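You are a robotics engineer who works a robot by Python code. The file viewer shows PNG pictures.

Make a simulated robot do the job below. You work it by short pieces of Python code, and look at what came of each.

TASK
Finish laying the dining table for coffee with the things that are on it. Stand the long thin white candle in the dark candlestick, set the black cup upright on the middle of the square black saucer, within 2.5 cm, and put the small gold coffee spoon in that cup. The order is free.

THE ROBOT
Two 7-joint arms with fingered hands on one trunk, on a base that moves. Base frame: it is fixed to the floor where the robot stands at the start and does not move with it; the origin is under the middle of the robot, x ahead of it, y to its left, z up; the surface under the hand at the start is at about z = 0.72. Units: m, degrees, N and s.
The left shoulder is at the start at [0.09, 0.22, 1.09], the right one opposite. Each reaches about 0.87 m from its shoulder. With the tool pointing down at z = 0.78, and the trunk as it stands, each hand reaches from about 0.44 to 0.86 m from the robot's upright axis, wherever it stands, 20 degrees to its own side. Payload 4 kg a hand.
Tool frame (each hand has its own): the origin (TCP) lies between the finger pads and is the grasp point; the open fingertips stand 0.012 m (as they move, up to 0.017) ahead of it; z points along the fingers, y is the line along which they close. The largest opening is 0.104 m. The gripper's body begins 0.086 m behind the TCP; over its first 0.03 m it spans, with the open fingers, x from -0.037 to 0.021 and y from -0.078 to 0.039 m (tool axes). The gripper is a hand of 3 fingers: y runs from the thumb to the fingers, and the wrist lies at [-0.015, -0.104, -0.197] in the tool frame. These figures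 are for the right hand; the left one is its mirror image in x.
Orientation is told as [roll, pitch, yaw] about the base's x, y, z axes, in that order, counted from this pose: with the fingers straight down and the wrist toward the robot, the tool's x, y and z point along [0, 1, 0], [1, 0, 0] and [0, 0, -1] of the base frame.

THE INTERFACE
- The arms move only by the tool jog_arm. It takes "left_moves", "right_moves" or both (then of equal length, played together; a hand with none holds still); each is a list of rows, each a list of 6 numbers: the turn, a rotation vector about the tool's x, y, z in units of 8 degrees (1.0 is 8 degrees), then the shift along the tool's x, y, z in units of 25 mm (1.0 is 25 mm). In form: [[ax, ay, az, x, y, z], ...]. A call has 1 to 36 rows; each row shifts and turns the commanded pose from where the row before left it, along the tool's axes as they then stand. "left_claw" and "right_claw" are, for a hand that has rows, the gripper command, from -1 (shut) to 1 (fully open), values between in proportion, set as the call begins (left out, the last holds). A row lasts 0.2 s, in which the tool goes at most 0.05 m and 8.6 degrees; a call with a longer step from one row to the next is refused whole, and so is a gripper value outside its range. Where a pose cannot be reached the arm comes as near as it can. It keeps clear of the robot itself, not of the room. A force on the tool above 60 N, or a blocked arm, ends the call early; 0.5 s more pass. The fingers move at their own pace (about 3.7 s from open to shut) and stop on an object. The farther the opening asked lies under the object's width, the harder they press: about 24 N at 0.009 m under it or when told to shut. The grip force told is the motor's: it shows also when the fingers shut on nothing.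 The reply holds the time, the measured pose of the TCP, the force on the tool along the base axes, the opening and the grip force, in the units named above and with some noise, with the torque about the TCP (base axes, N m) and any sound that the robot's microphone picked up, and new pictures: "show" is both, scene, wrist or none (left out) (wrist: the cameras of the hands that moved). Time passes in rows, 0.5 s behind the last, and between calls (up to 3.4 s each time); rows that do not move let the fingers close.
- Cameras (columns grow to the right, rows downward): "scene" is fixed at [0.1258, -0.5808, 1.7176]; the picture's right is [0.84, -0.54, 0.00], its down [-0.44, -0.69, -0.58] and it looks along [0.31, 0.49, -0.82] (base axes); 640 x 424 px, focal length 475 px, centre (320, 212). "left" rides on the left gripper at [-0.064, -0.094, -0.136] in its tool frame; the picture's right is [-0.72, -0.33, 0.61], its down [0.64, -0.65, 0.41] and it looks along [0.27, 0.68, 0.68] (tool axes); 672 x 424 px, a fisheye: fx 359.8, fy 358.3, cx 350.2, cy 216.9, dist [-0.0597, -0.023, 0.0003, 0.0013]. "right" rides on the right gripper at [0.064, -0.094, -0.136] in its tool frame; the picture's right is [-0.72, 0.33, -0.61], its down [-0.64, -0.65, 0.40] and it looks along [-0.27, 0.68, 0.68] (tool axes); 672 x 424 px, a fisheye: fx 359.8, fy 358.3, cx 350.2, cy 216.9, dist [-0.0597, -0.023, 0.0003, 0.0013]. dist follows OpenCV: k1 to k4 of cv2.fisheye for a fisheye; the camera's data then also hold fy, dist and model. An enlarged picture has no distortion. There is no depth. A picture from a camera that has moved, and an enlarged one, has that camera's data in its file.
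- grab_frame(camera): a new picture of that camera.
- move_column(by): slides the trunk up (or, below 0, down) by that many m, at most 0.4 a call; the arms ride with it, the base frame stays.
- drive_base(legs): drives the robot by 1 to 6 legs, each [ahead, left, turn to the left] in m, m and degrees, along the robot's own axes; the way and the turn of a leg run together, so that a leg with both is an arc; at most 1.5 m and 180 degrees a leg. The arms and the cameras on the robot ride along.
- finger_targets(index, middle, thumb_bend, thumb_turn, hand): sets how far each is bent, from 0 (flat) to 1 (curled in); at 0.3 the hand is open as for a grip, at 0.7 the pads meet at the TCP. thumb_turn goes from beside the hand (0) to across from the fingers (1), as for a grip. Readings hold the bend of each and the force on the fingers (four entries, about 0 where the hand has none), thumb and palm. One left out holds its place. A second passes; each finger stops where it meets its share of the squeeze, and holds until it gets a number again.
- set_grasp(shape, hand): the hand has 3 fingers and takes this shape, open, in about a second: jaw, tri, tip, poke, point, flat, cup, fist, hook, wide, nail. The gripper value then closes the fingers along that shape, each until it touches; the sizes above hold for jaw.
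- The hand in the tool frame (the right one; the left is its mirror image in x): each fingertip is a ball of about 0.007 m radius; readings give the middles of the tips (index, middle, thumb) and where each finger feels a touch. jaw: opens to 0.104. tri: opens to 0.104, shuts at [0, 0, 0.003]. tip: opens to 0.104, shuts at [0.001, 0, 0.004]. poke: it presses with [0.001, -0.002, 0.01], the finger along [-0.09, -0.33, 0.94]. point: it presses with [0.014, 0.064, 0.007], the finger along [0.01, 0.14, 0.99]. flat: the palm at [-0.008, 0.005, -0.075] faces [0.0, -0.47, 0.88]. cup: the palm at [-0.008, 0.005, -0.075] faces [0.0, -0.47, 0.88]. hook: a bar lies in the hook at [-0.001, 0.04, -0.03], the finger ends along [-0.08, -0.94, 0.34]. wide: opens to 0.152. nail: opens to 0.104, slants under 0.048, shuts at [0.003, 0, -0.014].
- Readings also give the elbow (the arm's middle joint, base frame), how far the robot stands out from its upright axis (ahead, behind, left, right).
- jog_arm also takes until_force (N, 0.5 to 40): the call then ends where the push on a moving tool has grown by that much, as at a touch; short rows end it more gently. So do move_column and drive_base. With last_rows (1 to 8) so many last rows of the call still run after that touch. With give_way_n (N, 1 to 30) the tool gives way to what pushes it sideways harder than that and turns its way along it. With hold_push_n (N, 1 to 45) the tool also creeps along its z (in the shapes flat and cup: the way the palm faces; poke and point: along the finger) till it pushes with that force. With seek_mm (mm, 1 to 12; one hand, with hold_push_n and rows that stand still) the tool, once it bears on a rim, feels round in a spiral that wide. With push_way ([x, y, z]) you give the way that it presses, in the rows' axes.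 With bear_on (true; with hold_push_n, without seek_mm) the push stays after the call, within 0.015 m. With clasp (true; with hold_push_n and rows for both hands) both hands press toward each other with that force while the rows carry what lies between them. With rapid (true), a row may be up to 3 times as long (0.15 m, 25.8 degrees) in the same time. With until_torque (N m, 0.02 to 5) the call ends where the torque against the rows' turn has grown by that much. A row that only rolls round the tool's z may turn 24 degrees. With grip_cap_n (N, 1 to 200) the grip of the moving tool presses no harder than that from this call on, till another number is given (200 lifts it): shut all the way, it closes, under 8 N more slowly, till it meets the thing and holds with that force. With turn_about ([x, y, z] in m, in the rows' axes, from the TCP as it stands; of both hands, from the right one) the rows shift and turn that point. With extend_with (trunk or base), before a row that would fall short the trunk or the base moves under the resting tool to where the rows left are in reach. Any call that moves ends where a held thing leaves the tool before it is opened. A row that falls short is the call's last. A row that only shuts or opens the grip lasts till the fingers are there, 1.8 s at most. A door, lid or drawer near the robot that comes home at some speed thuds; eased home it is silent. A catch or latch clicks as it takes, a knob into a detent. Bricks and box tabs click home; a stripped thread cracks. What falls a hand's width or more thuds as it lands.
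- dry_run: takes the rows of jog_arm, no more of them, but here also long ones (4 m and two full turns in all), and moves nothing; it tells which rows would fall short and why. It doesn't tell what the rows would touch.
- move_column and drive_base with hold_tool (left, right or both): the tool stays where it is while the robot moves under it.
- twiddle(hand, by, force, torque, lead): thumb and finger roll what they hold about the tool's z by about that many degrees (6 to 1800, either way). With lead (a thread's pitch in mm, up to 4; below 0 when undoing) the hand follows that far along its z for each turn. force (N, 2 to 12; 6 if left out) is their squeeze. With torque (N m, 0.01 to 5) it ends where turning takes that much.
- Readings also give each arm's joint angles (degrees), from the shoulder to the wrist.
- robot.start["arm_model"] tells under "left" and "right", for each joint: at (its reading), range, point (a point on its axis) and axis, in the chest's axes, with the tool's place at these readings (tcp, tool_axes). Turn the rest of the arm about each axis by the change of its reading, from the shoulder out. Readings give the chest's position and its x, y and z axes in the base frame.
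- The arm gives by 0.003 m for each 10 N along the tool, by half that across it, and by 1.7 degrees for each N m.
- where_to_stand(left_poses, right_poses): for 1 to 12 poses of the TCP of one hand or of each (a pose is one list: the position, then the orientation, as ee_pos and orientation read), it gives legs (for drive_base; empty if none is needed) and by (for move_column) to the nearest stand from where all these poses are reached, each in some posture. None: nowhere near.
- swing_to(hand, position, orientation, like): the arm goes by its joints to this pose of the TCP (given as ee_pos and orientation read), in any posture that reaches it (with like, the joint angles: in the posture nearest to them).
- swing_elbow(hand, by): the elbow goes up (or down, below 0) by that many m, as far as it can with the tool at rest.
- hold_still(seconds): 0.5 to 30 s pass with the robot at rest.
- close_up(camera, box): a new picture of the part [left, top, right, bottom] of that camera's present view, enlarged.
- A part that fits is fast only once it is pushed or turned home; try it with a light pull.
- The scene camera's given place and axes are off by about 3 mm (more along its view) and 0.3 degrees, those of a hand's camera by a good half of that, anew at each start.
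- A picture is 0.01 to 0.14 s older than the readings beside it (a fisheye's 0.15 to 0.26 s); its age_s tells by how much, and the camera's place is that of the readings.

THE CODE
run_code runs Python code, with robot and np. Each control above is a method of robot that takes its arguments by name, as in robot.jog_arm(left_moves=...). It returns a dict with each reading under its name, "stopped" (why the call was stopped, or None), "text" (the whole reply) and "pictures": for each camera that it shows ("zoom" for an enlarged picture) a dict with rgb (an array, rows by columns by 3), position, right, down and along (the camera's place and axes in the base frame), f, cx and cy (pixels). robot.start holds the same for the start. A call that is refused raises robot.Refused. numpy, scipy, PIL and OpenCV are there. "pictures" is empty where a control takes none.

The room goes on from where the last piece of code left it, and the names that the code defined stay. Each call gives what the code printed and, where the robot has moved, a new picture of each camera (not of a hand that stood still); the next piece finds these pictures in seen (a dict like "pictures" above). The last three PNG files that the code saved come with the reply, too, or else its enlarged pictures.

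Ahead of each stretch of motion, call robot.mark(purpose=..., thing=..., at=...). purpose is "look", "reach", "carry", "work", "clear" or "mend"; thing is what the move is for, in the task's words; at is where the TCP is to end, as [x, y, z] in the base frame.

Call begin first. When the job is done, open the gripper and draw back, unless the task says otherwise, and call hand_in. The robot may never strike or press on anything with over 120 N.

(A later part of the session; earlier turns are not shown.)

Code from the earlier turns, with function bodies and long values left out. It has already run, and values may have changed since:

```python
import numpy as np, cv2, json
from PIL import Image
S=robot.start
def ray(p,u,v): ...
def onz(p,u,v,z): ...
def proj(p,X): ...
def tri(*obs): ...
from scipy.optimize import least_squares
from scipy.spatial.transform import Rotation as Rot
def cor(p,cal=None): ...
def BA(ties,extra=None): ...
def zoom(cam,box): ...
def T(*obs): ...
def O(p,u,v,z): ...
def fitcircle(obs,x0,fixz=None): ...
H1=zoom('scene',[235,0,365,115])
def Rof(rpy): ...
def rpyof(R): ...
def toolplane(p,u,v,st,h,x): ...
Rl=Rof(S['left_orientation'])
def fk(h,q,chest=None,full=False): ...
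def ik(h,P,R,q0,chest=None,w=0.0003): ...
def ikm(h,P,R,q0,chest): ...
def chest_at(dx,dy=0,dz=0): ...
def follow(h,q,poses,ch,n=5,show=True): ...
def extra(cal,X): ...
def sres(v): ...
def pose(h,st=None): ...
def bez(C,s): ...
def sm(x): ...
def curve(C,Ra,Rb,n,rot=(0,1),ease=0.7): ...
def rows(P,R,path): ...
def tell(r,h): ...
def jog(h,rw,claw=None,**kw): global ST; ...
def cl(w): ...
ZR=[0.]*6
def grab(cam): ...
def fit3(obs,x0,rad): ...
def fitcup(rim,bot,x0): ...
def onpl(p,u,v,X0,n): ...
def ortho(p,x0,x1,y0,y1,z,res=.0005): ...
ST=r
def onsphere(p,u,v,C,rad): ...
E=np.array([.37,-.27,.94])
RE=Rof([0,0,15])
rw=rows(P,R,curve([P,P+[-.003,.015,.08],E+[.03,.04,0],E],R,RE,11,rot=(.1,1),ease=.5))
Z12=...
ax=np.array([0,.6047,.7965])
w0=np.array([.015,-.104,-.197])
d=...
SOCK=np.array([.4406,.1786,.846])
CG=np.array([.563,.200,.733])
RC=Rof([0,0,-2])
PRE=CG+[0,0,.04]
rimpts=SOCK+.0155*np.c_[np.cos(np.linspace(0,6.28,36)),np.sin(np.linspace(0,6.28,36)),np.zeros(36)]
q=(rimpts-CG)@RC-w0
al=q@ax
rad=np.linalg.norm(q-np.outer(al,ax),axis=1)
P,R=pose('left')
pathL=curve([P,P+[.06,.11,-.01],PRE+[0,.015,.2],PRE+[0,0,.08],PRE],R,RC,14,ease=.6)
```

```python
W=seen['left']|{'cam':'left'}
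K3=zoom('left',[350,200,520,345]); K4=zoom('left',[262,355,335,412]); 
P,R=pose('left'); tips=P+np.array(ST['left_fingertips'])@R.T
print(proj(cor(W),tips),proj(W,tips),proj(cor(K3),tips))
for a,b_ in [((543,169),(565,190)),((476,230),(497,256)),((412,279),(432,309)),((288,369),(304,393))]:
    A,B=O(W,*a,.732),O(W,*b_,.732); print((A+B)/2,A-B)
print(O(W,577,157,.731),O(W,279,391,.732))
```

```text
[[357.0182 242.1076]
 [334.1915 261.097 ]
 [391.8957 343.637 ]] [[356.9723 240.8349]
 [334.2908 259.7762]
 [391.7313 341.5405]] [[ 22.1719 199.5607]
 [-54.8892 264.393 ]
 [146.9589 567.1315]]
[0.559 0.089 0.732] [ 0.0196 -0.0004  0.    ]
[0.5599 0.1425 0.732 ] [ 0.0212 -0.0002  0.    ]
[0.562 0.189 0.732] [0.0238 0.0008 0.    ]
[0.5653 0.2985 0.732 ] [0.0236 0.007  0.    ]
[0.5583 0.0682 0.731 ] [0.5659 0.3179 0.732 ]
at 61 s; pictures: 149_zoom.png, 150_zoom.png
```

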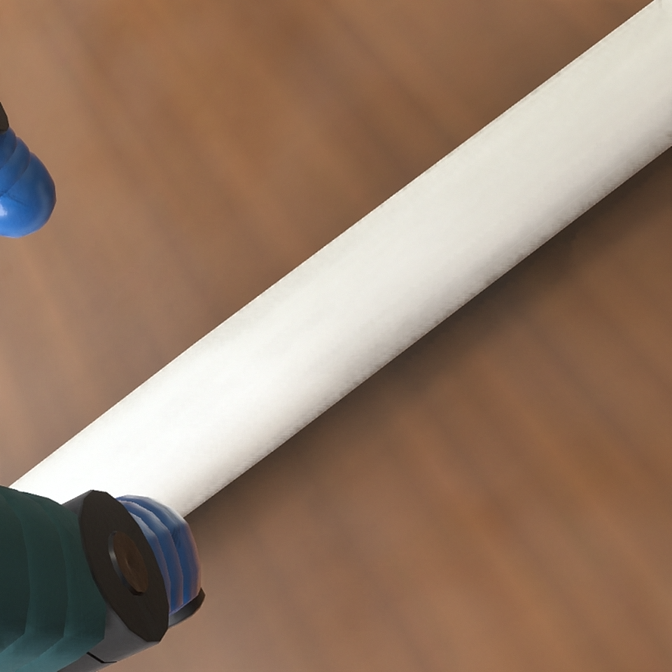

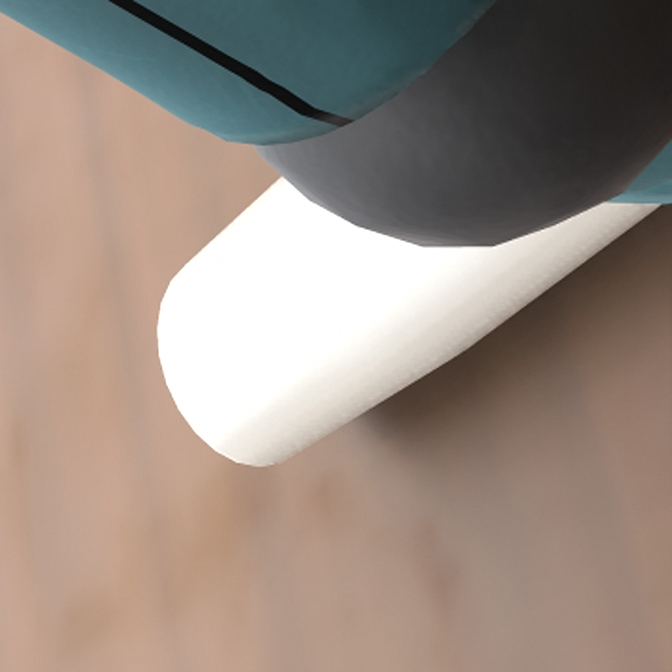

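```python
zs=[.005,.010,.015,.020,.025,.030,.034,.037,.039,.0405,.042,.0435,.045,.0465]
path=[(P+np.array([.0015,.002,0])*min((i+1)/4,1)-[0,0,z],R) for i,z in enumerate(zs)]
r=jog('left',rows(P,R,path),claw=cl(.038),until_force=2.5)
K1=zoom('scene',[225,70,365,205]); K3=zoom('left',[290,200,450,360]); K2=zoom('right',[60,0,170,30])
```

```text
t 66.4 stopped stopped in row 14 (left hand): the force on the tool changed by as much as was asked; the commanded pose now lies on the row's line, as far along as the tool got
   left_ee_pos: [0.5642, 0.2029, 0.7326]
   left_orientation: [0.2, 0.0, -2.1]
   left_ft_force: [0.5, -0.4, 2.6]
   left_moment: [-0.01, -0.01, 0.01]
   left_opening: 0.0349
   left_grip_force: 0.1
   left_shape: jaw
   left_bend: [0.55, 0.56, 0.57, 1.0]
   left_finger forces: [1.3, 0.1, 0.1, 0.0, 0.8, 0.1]
   left_fingertips: [[-0.0062, 0.0259, 0.0038], [0.0109, 0.0263, 0.0033], [0.0004, -0.0269, 0.004]]
   left_touch: [[-0.0101, 0.0267, 0.0119], -, [-0.0035, -0.0288, 0.0122]]
   left_joint angles: [56.3, 39.2, -52.4, 65.0, 46.0, -54.8, 36.0]
   left_elbow: [0.1713, 0.3609, 0.9647]
   left joints allow a turn about the tool's z of: [50.0, -70.0]
   chest position: [-0.1798, -0.0002, 1.0707]
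   stopped in row 14 (left hand): the force on the tool changed by as much as was asked; the commanded pose now lies on the row's line, as far along as the tool got
at 67 s; pictures: scene, left, 152_zoom.png, 153_zoom.png, 154_zoom.png
```

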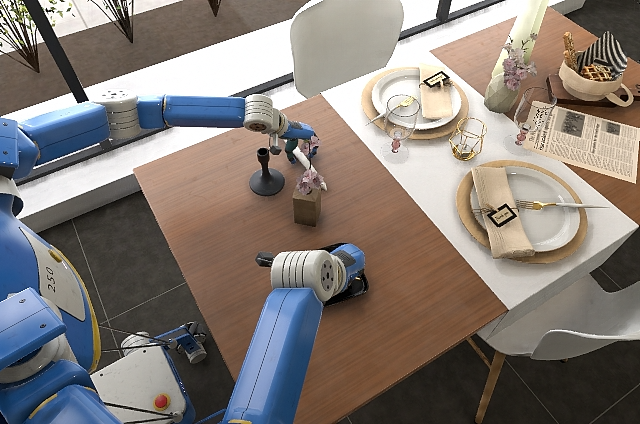

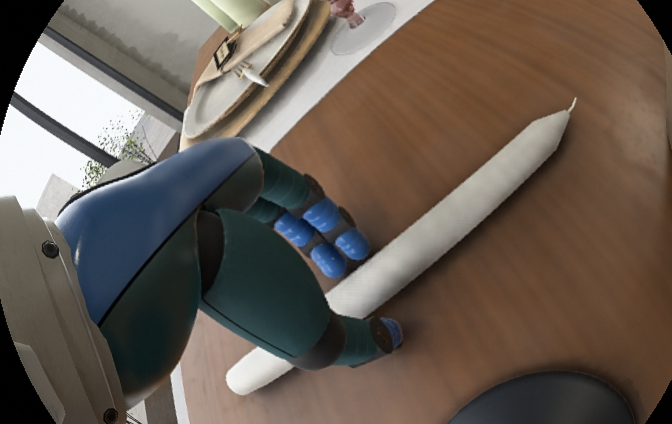

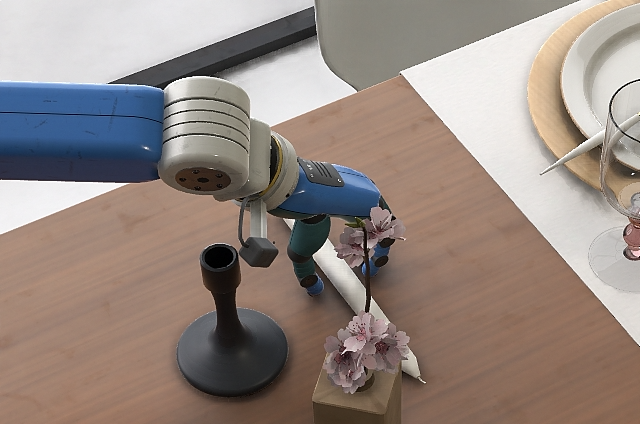

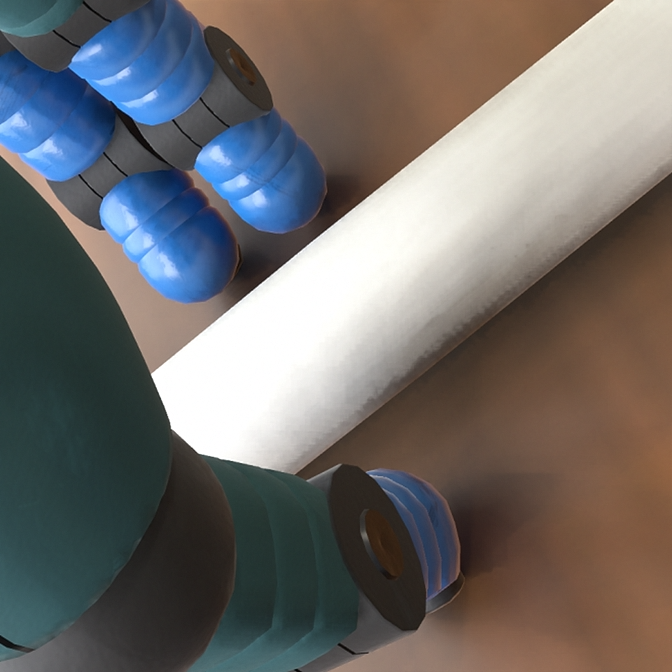

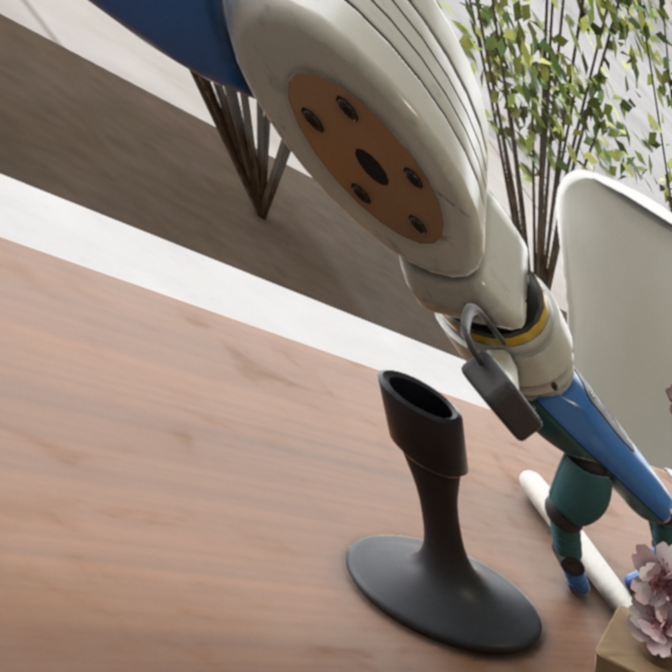

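```python
r=jog('left',[ZR]*6,claw=-1,grip_cap_n=18,hold_push_n=1.5)
K3=zoom('left',[290,200,450,360])
```

```text
t 71.8 stopped None
   left_ee_pos: [0.5645, 0.2028, 0.7324]
   left_orientation: [0.2, 0.1, -2.1]
   left_ft_force: [-1.1, 0.5, 1.3]
   left_mean force: [0.09, 0.0, 1.65]
   left_moment: [-0.03, 0.05, 0.0]
   left_opening: 0.0125
   left_grip_force: 18.1
   left_shape: jaw
   left_bend: [0.66, 0.65, 0.64, 1.0]
   left_finger forces: [11.3, 7.0, 0.1, 0.0, 20.1, 0.0]
   left_fingertips: [[-0.0065, 0.0131, 0.004], [0.0114, 0.0133, 0.0038], [0.0003, -0.0164, 0.0026]]
   left_touch: [[-0.007, 0.0084, 0.0031], [0.0113, 0.0077, 0.0039], [-0.0005, -0.0122, 0.0038]]
   left_joint angles: [56.3, 39.1, -52.4, 64.9, 46.0, -55.0, 35.9]
   left_elbow: [0.1699, 0.3596, 0.964]
   left joints allow a turn about the tool's z of: [50.0, -70.0]
   chest position: [-0.1794, -0.0001, 1.0706]
at 72 s; pictures: scene, left, 157_zoom.png
```

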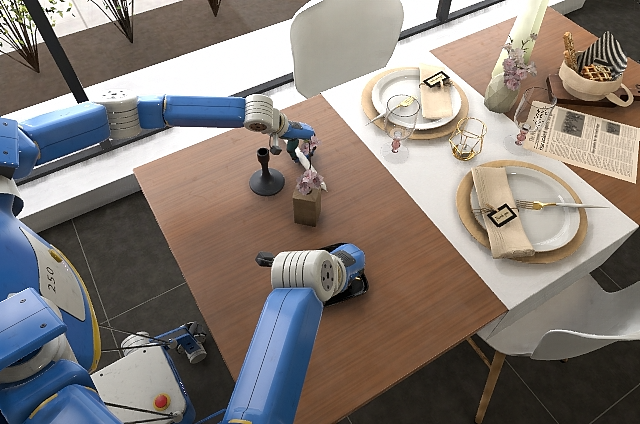

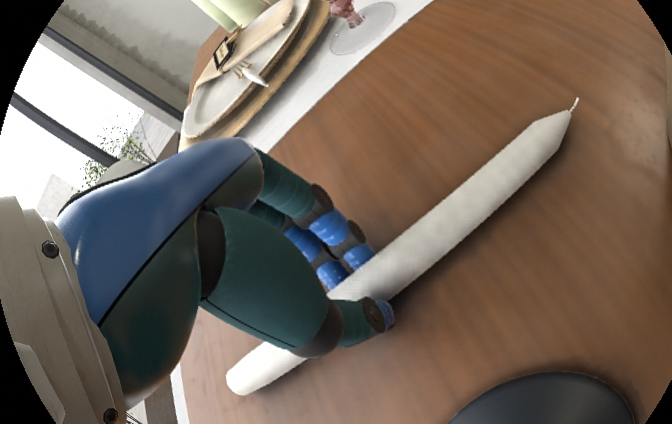

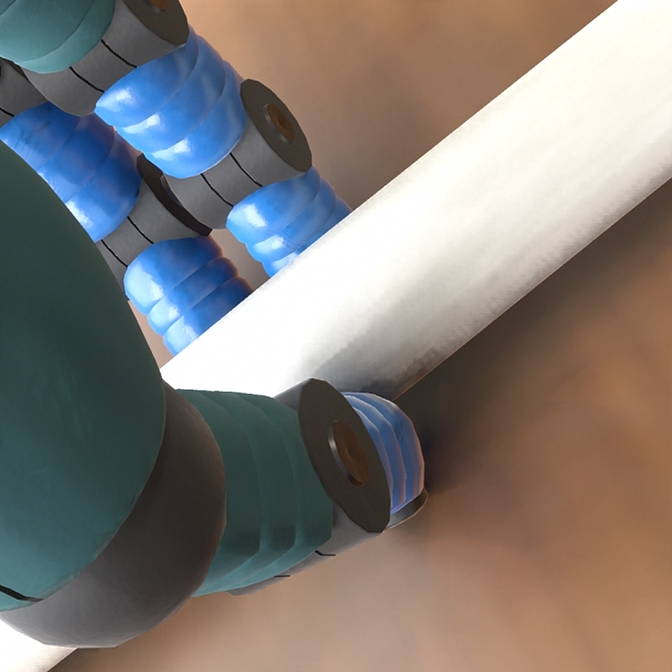

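```python
P,R=pose('left'); PC,RCg=P.copy(),R.copy(); WC=seen['left']|{'cam':'left'}
robot.mark(purpose='carry',thing='long thin white candle',at=[.4426,.181,.935])
path=[(P+d,R) for d in ([0,0,.006],[0,0,.016],[0,0.001,.028],[0,.002,.040])]
r=jog('left',rows(P,R,path))
K3=zoom('left',[290,200,450,360])
```

```text
t 73.3 stopped None
   left_ee_pos: [0.5632, 0.205, 0.7706]
   left_orientation: [0.2, 0.1, -2.1]
   left_ft_force: [-0.2, 0.3, -0.6]
   left_moment: [0.02, 0.02, 0.0]
   left_opening: 0.0124
   left_grip_force: 17.7
   left_shape: jaw
   left_bend: [0.66, 0.65, 0.64, 1.0]
   left_finger forces: [11.3, 7.0, 0.0, 0.1, 17.9, 0.1]
   left_fingertips: [[-0.0065, 0.0131, 0.004], [0.0114, 0.0133, 0.0038], [0.0003, -0.0164, 0.0026]]
   left_touch: [[-0.0072, 0.008, 0.0031], [0.011, 0.007, 0.0042], [0.0006, -0.0117, 0.0029]]
   left_joint angles: [58.1, 41.7, -50.6, 68.7, 47.8, -59.3, 35.7]
   left_elbow: [0.1717, 0.3683, 0.9765]
   left joints allow a turn about the tool's z of: [60.0, -80.0]
   chest position: [-0.1792, 0.0, 1.0706]
at 73 s; pictures: scene, left, 160_zoom.png
```

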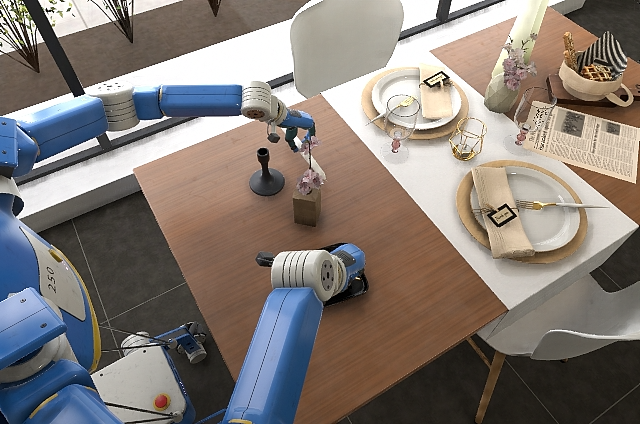

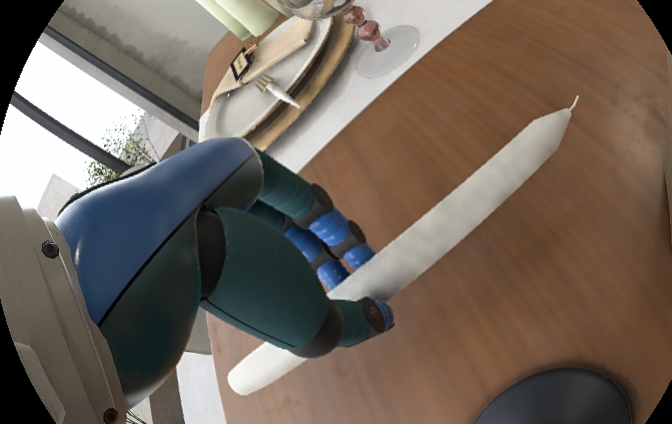

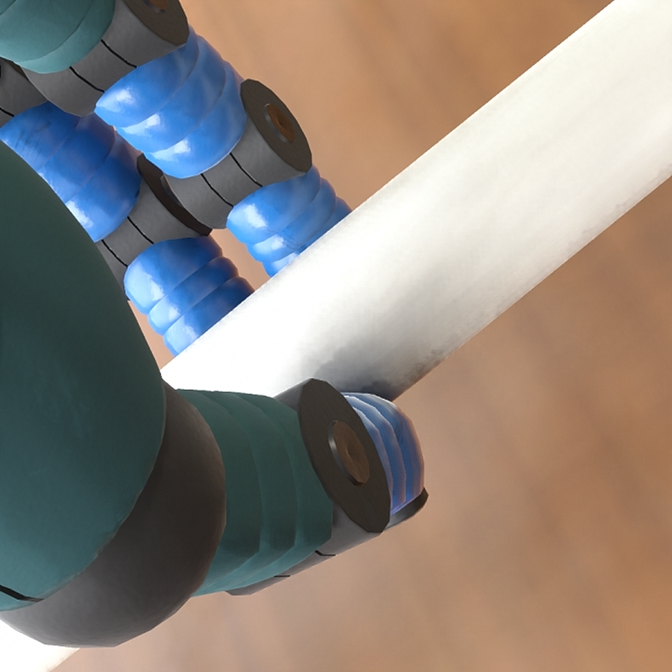

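```python
P,R=pose('left')
butt=RCg.T@(O(WC,231,384,.7315)-PC); tipc=RCg.T@(O(WC,568,111,.730)-PC); print(butt,tipc)
butt=np.array([.114,-.002,.002]); tipc=np.array([-.135,-.002,.003])
RU=Rof([-90,0,-2]); U=SOCK+[0,0,.016]-RU@butt
path=curve([P,P+[0,.01,.13],np.array([.55,.215,1.02]),U+[.02,.005,.03],U],R,RU,19,rot=(0,.88),ease=.7)
rw=rows(P,R,path); print(robot.dry_run(left_moves=rw)['text'])
for p,Rr in path: print(p,'butt',p+Rr@butt,'tip',p+Rr@tipc)
```

```text
[ 0.1191 -0.0002  0.0013] [-0.1343  0.      0.0019]
every row is in reach
left fingertips at the last pose, as now bent (base frame): [[0.455, 0.177, 0.983], [0.455, 0.177, 0.965], [0.426, 0.179, 0.976]]
[0.5632 0.2058 0.7817] butt [0.5653 0.3196 0.7747] tip [0.5562 0.071  0.7846]
[0.5629 0.2069 0.798 ] butt [0.5651 0.32   0.7836] tip [0.556  0.0726 0.8097]
[0.5623 0.2082 0.8186] butt [0.5644 0.3198 0.7952] tip [0.5555 0.0752 0.8412]
[0.5609 0.2093 0.8424] butt [0.5629 0.3182 0.8086] tip [0.5542 0.079  0.8773]
[0.5585 0.2101 0.868 ] butt [0.5602 0.3149 0.8231] tip [0.5519 0.0841 0.9163]
[0.5545 0.2103 0.894 ] butt [0.556  0.3094 0.8376] tip [0.5482 0.0906 0.9561]
[0.5487 0.2098 0.9189] butt [0.55   0.3016 0.8512] tip [0.5427 0.0982 0.9947]
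[0.5409 0.2084 0.9414] butt [0.5418 0.2913 0.8631] tip [0.5352 0.1068 1.0302]
[0.5311 0.2062 0.9604] butt [0.5317 0.279  0.8725] tip [0.5259 0.1162 1.0609]
[0.5197 0.2033 0.9751] butt [0.5199 0.2649 0.8792] tip [0.515  0.126  1.0858]
[0.5072 0.1998 0.9854] butt [0.507  0.2498 0.883 ] tip [0.5029 0.1359 1.1043]
[0.4943 0.196  0.9914] butt [0.4936 0.2344 0.884 ] tip [0.4905 0.1456 1.1166]
[0.4818 0.1922 0.9936] butt [0.4807 0.2196 0.8829] tip [0.4785 0.1547 1.1233]
[0.4704 0.1887 0.9927] butt [0.469 0.206 0.88 ] tip [0.4675 0.1631 1.1253]
[0.4608 0.1858 0.9899] butt [0.4591 0.1944 0.8762] tip [0.4583 0.1704 1.1241]
[0.4533 0.1835 0.9861] butt [0.4514 0.1853 0.8721] tip [0.4511 0.1763 1.1209]
[0.448 0.182 0.982] butt [0.4459 0.18   0.868 ] tip [0.4459 0.179  1.117 ]
[0.4446 0.181  0.9785] butt [0.4425 0.1791 0.8645] tip [0.4425 0.1781 1.1135]
[0.4427 0.1805 0.976 ] butt [0.4406 0.1786 0.862 ] tip [0.4406 0.1776 1.111 ]
at 75 s; pictures: scene
```

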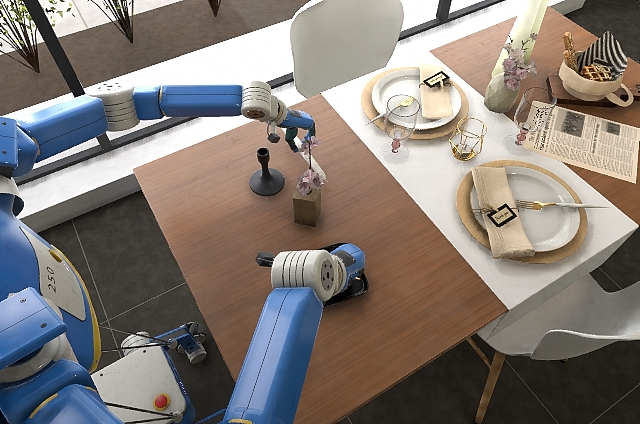

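```python
r=jog('left',rw)
K1=zoom('scene',[235,120,295,180]); K2=zoom('right',[60,0,170,30]); K3=zoom('left',[185,345,275,424])
```

```text
t 81.5 stopped None
   left_ee_pos: [0.4417, 0.1829, 0.9765]
   left_orientation: [-90.4, 0.0, -1.9]
   left_ft_force: [-0.5, 0.0, 0.2]
   left_moment: [0.02, 0.02, 0.01]
   left_opening: 0.0124
   left_grip_force: 17.6
   left_shape: jaw
   left_bend: [0.66, 0.66, 0.64, 1.0]
   left_finger forces: [10.7, 7.9, 0.0, 0.0, 18.5, 0.0]
   left_fingertips: [[-0.0071, 0.0125, 0.004], [0.0114, 0.0133, 0.0038], [0.0003, -0.0164, 0.0026]]
   left_touch: [[-0.0066, 0.0085, 0.003], [0.0111, 0.0077, 0.0045], [0.0004, -0.0113, 0.0041]]
   left_joint angles: [23.1, 41.4, -3.5, 92.4, 113.6, -47.1, 29.6]
   left_elbow: [0.0381, 0.4234, 0.868]
   left joints allow a turn about the tool's z of: [100.0, -130.0]
   chest position: [-0.1804, -0.0002, 1.0708]
at 82 s; pictures: scene, left, 165_zoom.png, 166_zoom.png, 167_zoom.png
```

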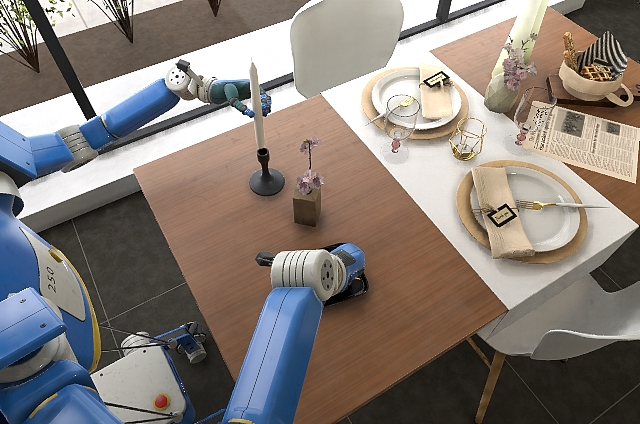

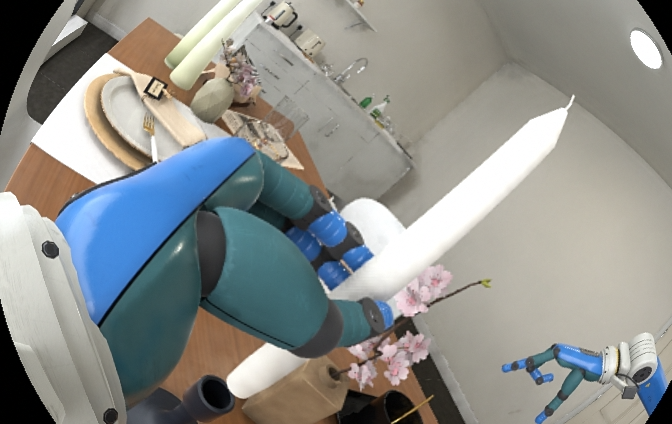

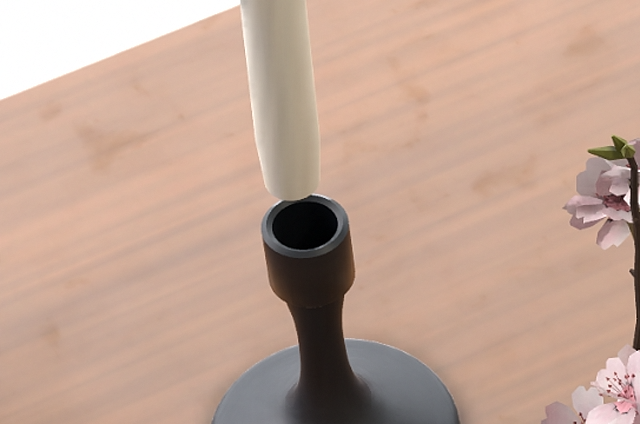

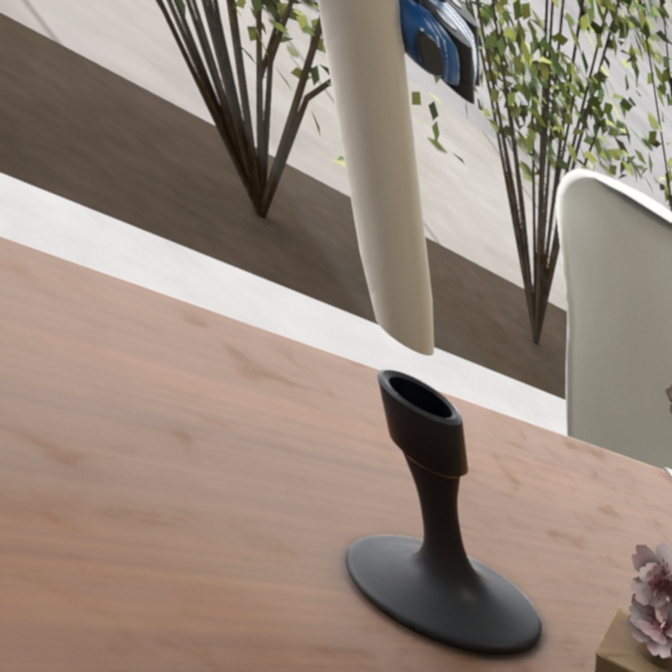

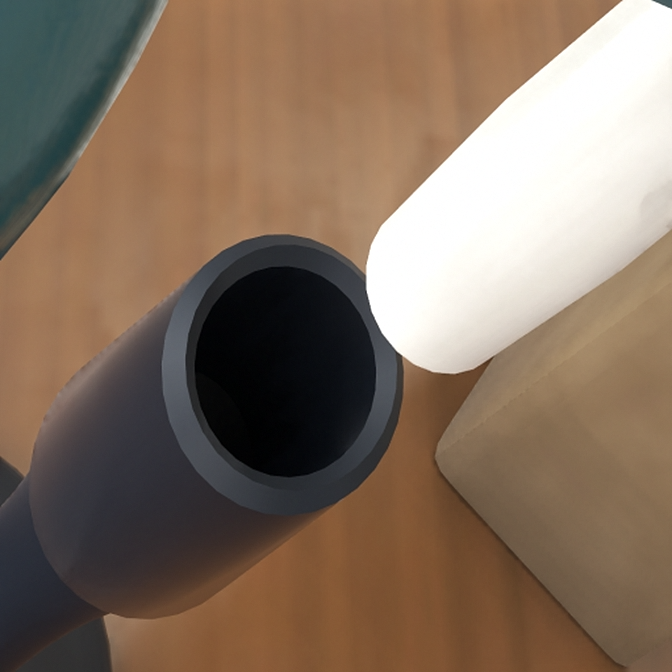

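```python
sock_obs=[(K1,[(272,226),(337,224),(305,201),(305,250),(282,208),(328,242)]),
 (K2,[(389,381),(398,376),(430,388),(453,413),(443,418),(412,405)]),
 (K3,[(195,365),(212,310),(245,277),(280,266),(325,277),(360,315),(376,375),(360,435),(325,467),(290,477),(245,463),(210,425)])]
butt_obs=[(K1,[(266,184),(272,195),(290,201),(308,197),(318,185)]),
 (K2,[(378,322),(390,336),(410,349),(428,354),(434,350)]),
 (K3,[(380,230),(369,255),(366,285),(378,325),(405,358),(445,374),(480,366)])]
def relfit(sock_obs,butt_obs):
    def res(v):
        out=[]
        for obs,c,rad in ((sock_obs,v[0:3],v[3]),(butt_obs,v[4:7],v[7])):
            for i,(p,pts) in enumerate(obs):
                th=np.linspace(0,2*np.pi,181); cir=c+rad*np.c_[np.cos(th),np.sin(th),0*th]+v[8+3*i:11+3*i]
                uv=proj(cor(p),cir); a=uv[:-1]; d=uv[1:]-a
                for q in pts:
                    t=np.clip(((q-a)*d).sum(1)/(d*d).sum(1),0,1); e=q-(a+d*t[:,None]); k=np.argmin((e*e).sum(1))
                    out.append(np.sign(d[k,0]*e[k,1]-d[k,1]*e[k,0])*np.linalg.norm(e[k]))
        return np.r_[out,v[8:]/.003]
    s=least_squares(res,np.r_[SOCK,.0115,SOCK+[0,0,.016],.009,np.zeros(3*len(sock_obs))],x_scale=.001,diff_step=None)
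    print('socket',s.x[:4],'butt',s.x[4:8],'rel',s.x[4:7]-s.x[:3],'\noffs',s.x[8:],'rms',np.sqrt(np.mean(s.fun**2))); return s.x
v=relfit(sock_obs,butt_obs)
K4=zoom('scene',[225,45,290,115]); K5=zoom('left',[520,85,590,160])
```

```text
socket [0.4408 0.1821 0.8441 0.0116] butt [0.4379 0.1806 0.8695 0.0094] rel [-0.0029 -0.0016  0.0254] 
offs [ 0.0005  0.     -0.0001 -0.0003 -0.0002  0.0011 -0.0002  0.0002 -0.0011] rms 0.5682078472870806
at 84 s; pictures: 169_zoom.png, 170_zoom.png
```

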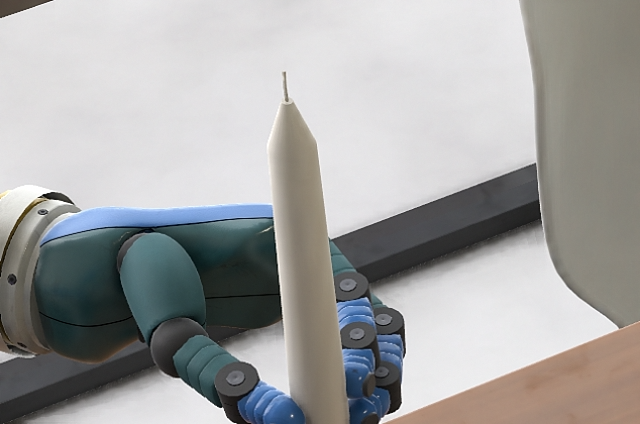

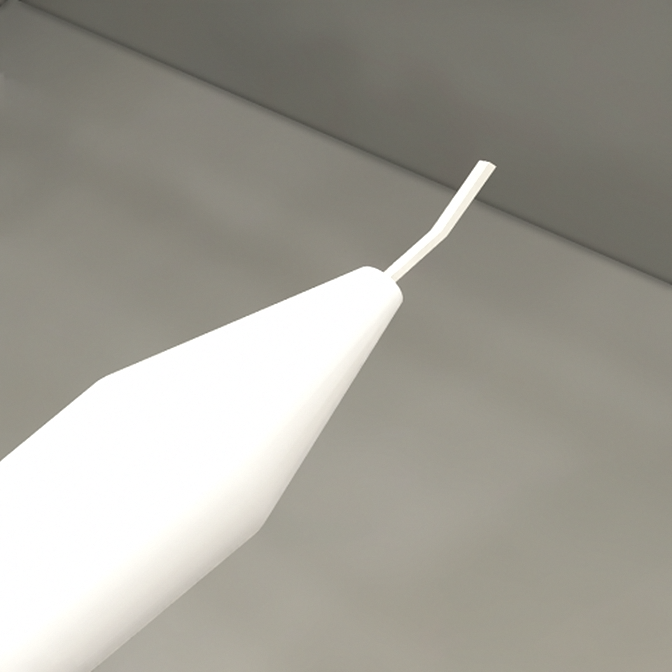

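```python
tp=T((K4,286,102),(K5,385,282)); print('tip',tp); axc=tp[0]-v[4:7]; print('lean',np.degrees(axc[:2]/axc[2]))
P,R=pose('left'); bt=R.T@(v[4:7]-P); print(bt)
axc/=np.linalg.norm(axc); dR=Rot.from_rotvec(np.cross(axc,[0,0,1])).as_matrix()
assert np.degrees(np.arccos(axc[2]))<3
R1_=dR@R; E=v[:3]+[0,0,.005]-R1_@bt
r=jog('left',rows(P,R,curve([P,E+[0,0,.01],E],R,R1_,4,ease=.3)))
K1=zoom('scene',[235,120,295,180]); K2=zoom('right',[60,0,170,30]); K3=zoom('left',[185,345,275,424])
```

```text
tip (array([0.4445, 0.1803, 1.1104]), [0.0004561635581099656, 0.0004561635581100969])
lean [ 1.5601 -0.0627]
[ 0.107  -0.0037  0.0017]
t 87.0 stopped None
   left_ee_pos: [0.4429, 0.1832, 0.9559]
   left_orientation: [-90.2, -1.6, -2.1]
   left_ft_force: [-0.2, 0.4, -0.8]
   left_moment: [0.01, 0.0, -0.04]
   left_opening: 0.0124
   left_grip_force: 17.6
   left_shape: jaw
   left_bend: [0.66, 0.66, 0.64, 1.0]
   left_finger forces: [10.7, 7.9, 0.0, 0.0, 18.5, 0.1]
   left_fingertips: [[-0.0071, 0.0125, 0.004], [0.0114, 0.0133, 0.0038], [0.0003, -0.0164, 0.0026]]
   left_touch: [[-0.0062, 0.0078, 0.0023], [0.0117, 0.0077, 0.0041], [-0.0006, -0.0114, 0.0019]]
   left_joint angles: [21.8, 38.7, -2.6, 90.5, 114.3, -48.4, 23.9]
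   left_elbow: [0.0359, 0.4162, 0.8526]
   left joints allow a turn about the tool's z of: [100.0, -140.0]
   chest position: [-0.1802, -0.0002, 1.0708]
at 87 s; pictures: scene, left, 172_zoom.png, 173_zoom.png, 174_zoom.png
```

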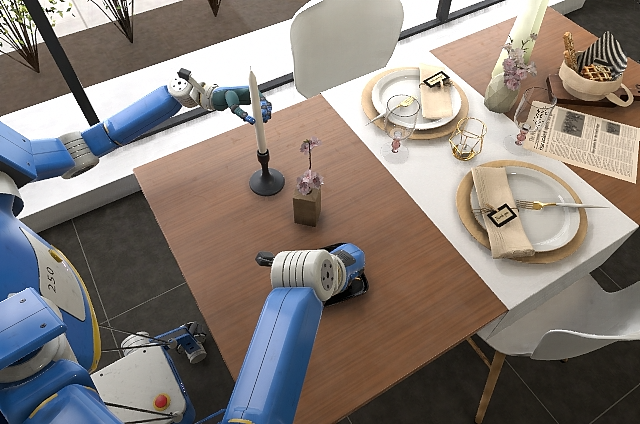

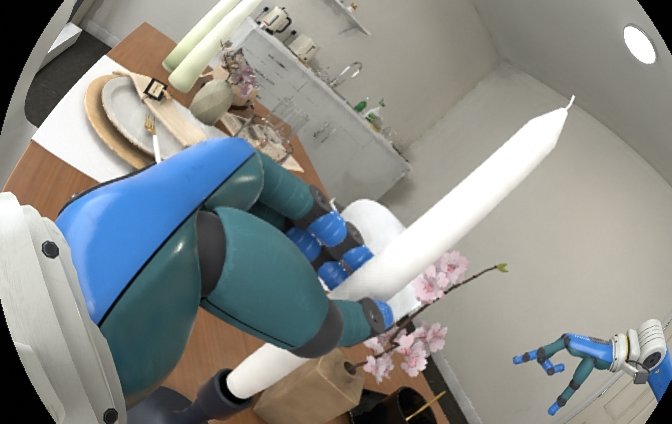

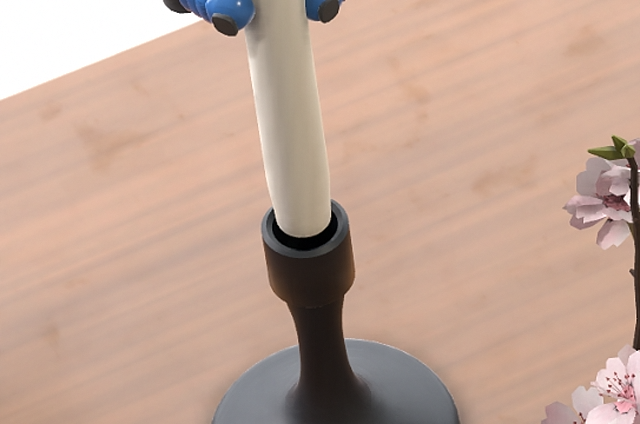

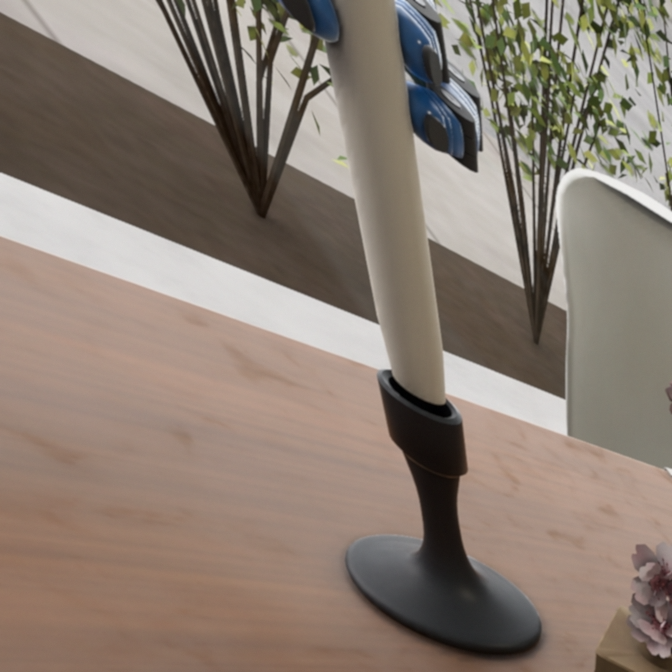

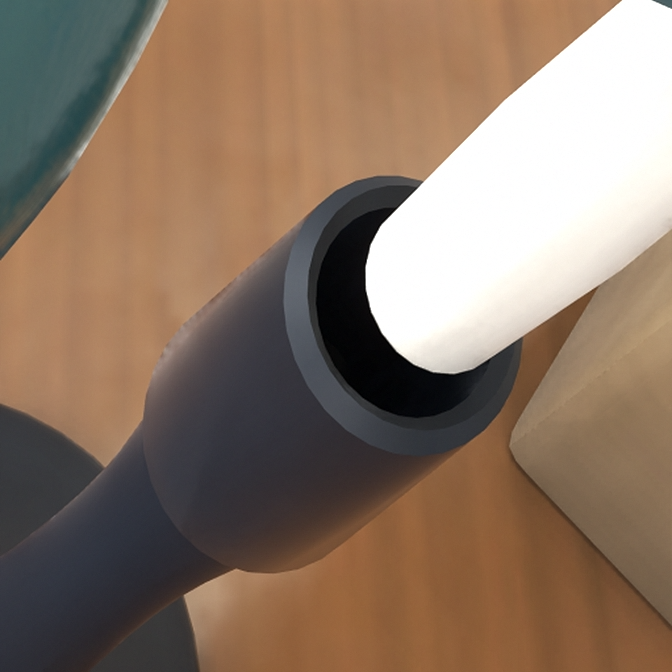

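```python
P,R=pose('left'); PH=P.copy()
zs=np.r_[.004,.008,.012,.016,.020,.023,np.arange(.026,.046,.002)]
robot.mark(purpose='carry',thing='long thin white candle',at=(P-[0,0,.033]).tolist())
r=jog('left',rows(P,R,[(P-[0,0,z],R) for z in zs]),until_force=4)
print('depth',PH[2]-r['left_ee_pos'][2]-.005)
K1=zoom('scene',[235,120,295,180]); K2=zoom('right',[60,0,170,30]); K3=zoom('left',[185,345,275,424])
```

```text
t 90.3 stopped stopped in row 12 (left hand): the force on the tool changed by as much as was asked; the commanded pose now lies on the row's line, as far along as the tool got
   left_ee_pos: [0.4414, 0.1843, 0.9265]
   left_orientation: [-90.1, -1.9, -2.0]
   left_ft_force: [0.7, 0.0, 1.8]
   left_moment: [0.0, -0.04, 0.04]
   left_opening: 0.0121
   left_grip_force: 18.1
   left_shape: jaw
   left_bend: [0.66, 0.66, 0.64, 1.0]
   left_finger forces: [10.8, 8.0, 0.1, 0.0, 18.1, 0.0]
   left_fingertips: [[-0.0071, 0.0125, 0.004], [0.0114, 0.0133, 0.0038], [0.0003, -0.0164, 0.0026]]
   left_touch: [[-0.0063, 0.0078, 0.0031], [0.0114, 0.0076, 0.004], [0.0006, -0.0112, 0.0024]]
   left_joint angles: [20.5, 36.1, -2.2, 87.7, 114.9, -49.9, 18.9]
   left_elbow: [0.0278, 0.4024, 0.8389]
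   left joints allow a turn about the tool's z of: [90.0, -140.0]
   chest position: [-0.1807, -0.0005, 1.0708]
   stopped in row 12 (left hand): the force on the tool changed by as much as was asked; the commanded pose now lies on the row's line, as far along as the tool got
depth 0.02439999999999998
at 91 s; pictures: scene, left, 177_zoom.png, 178_zoom.png, 179_zoom.png
```

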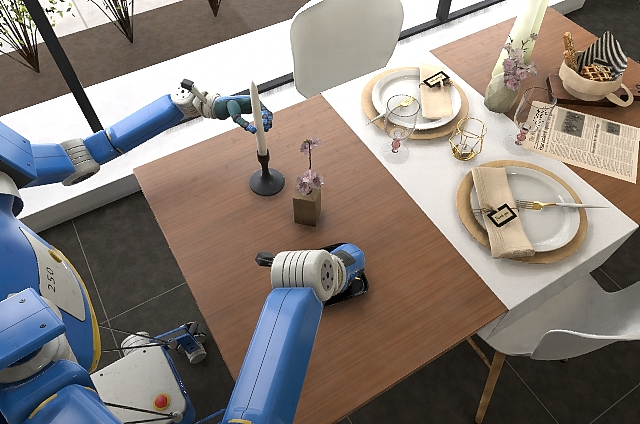

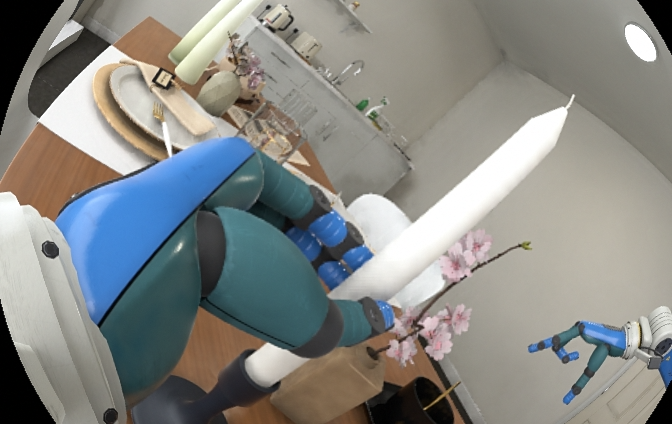

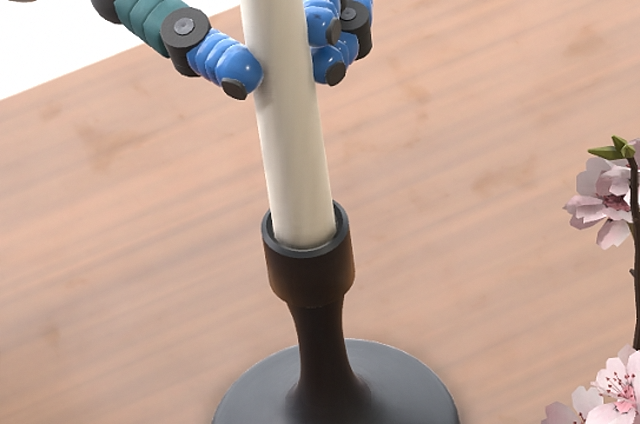

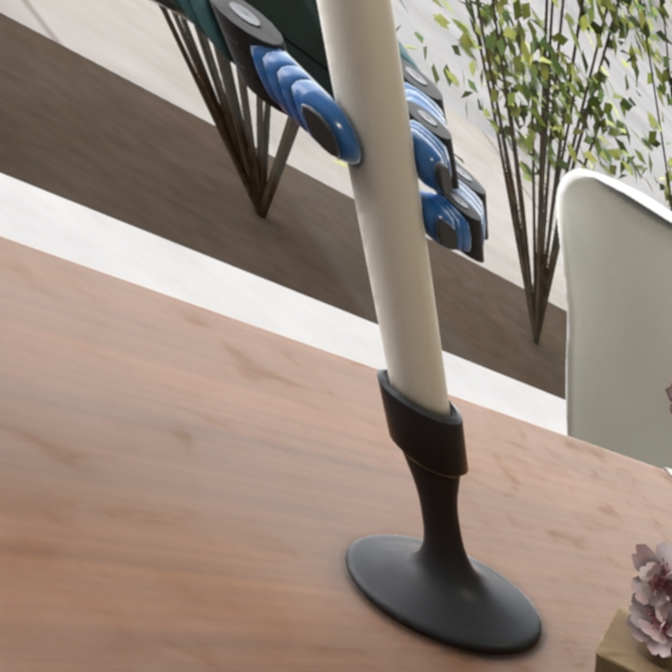

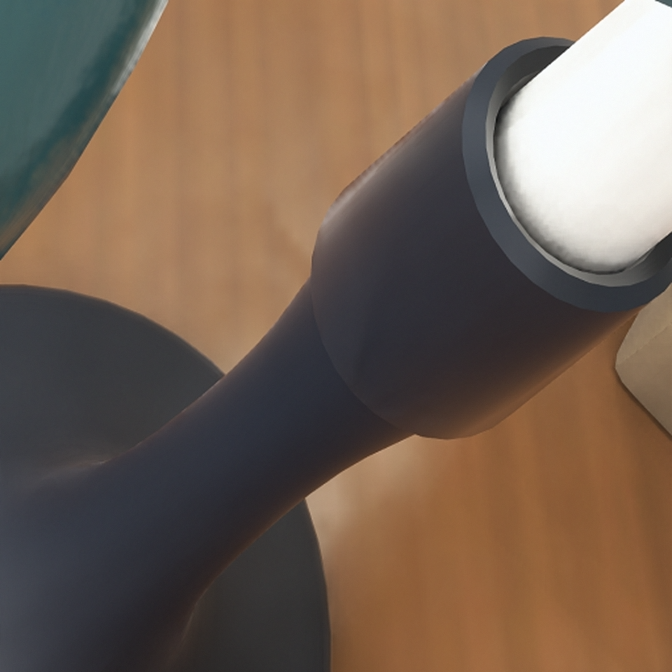

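```python
Kp=sock_obs[2][0]; im=np.clip((Kp['rgb'].astype(float)/255)**.5*420,0,255).astype(np.uint8).copy()
th=np.linspace(0,2*np.pi,90)
for dep,col in ((.020,(255,0,0)),(.025,(0,255,0)),(.030,(0,160,255))):
    for u,w in proj(cor(Kp),v[:3]+v[14:17]-[0,0,dep]+.0114*np.c_[np.cos(th),np.sin(th),0*th]): cv2.circle(im,(int(u),int(w)),0,col,-1)
Image.fromarray(im[230:530,130:430]).resize((900,900),Image.LANCZOS).save('dep.png')
```

```text
at 91 s; pictures: dep.png
```

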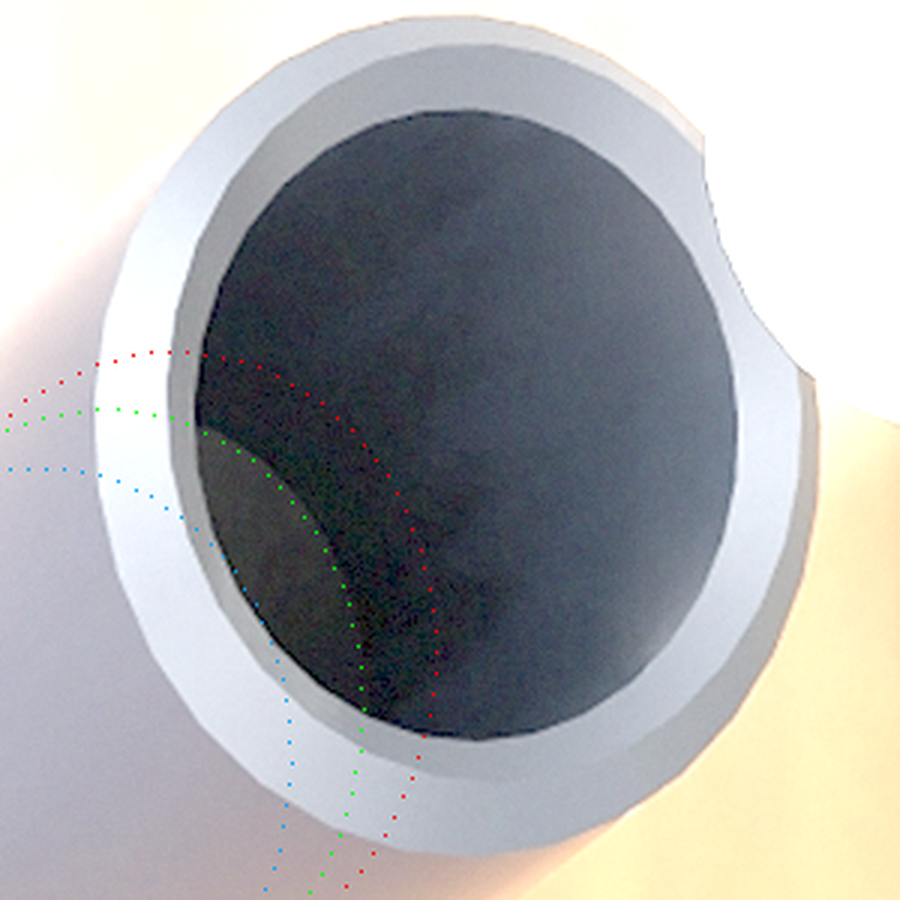

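```python
P,R=pose('left')
robot.mark(purpose='clear',thing='long thin white candle',at=P.tolist())
r=jog('left',[ZR],claw=cl(.045),grip_cap_n=200)
K1=zoom('scene',[215,70,315,200]); K2=zoom('right',[60,0,170,30])
```

```text
t 91.9 stopped None
   left_ee_pos: [0.4437, 0.1836, 0.9263]
   left_orientation: [-90.1, -1.8, -2.0]
   left_ft_force: [-0.1, 0.1, 0.0]
   left_mean force: [0.19, 0.2, 1.08]
   left_moment: [-0.01, -0.04, 0.01]
   left_opening: 0.0448
   left_grip_force: 0.2
   left_shape: jaw
   left_bend: [0.53, 0.52, 0.53, 1.0]
   left_finger forces: [0.0, 0.0, 0.0, 0.0, 0.1, 0.1]
   left_fingertips: [[-0.0061, 0.0291, 0.0047], [0.0108, 0.0298, 0.004], [0.0009, -0.0316, 0.0029]]
   left_joint angles: [20.5, 36.0, -2.4, 87.8, 114.7, -49.8, 19.0]
   left_elbow: [0.0304, 0.4026, 0.8429]
   left joints allow a turn about the tool's z of: [90.0, -140.0]
   chest position: [-0.1804, -0.0003, 1.0708]
at 92 s; pictures: scene, left, 182_zoom.png, 183_zoom.png
```

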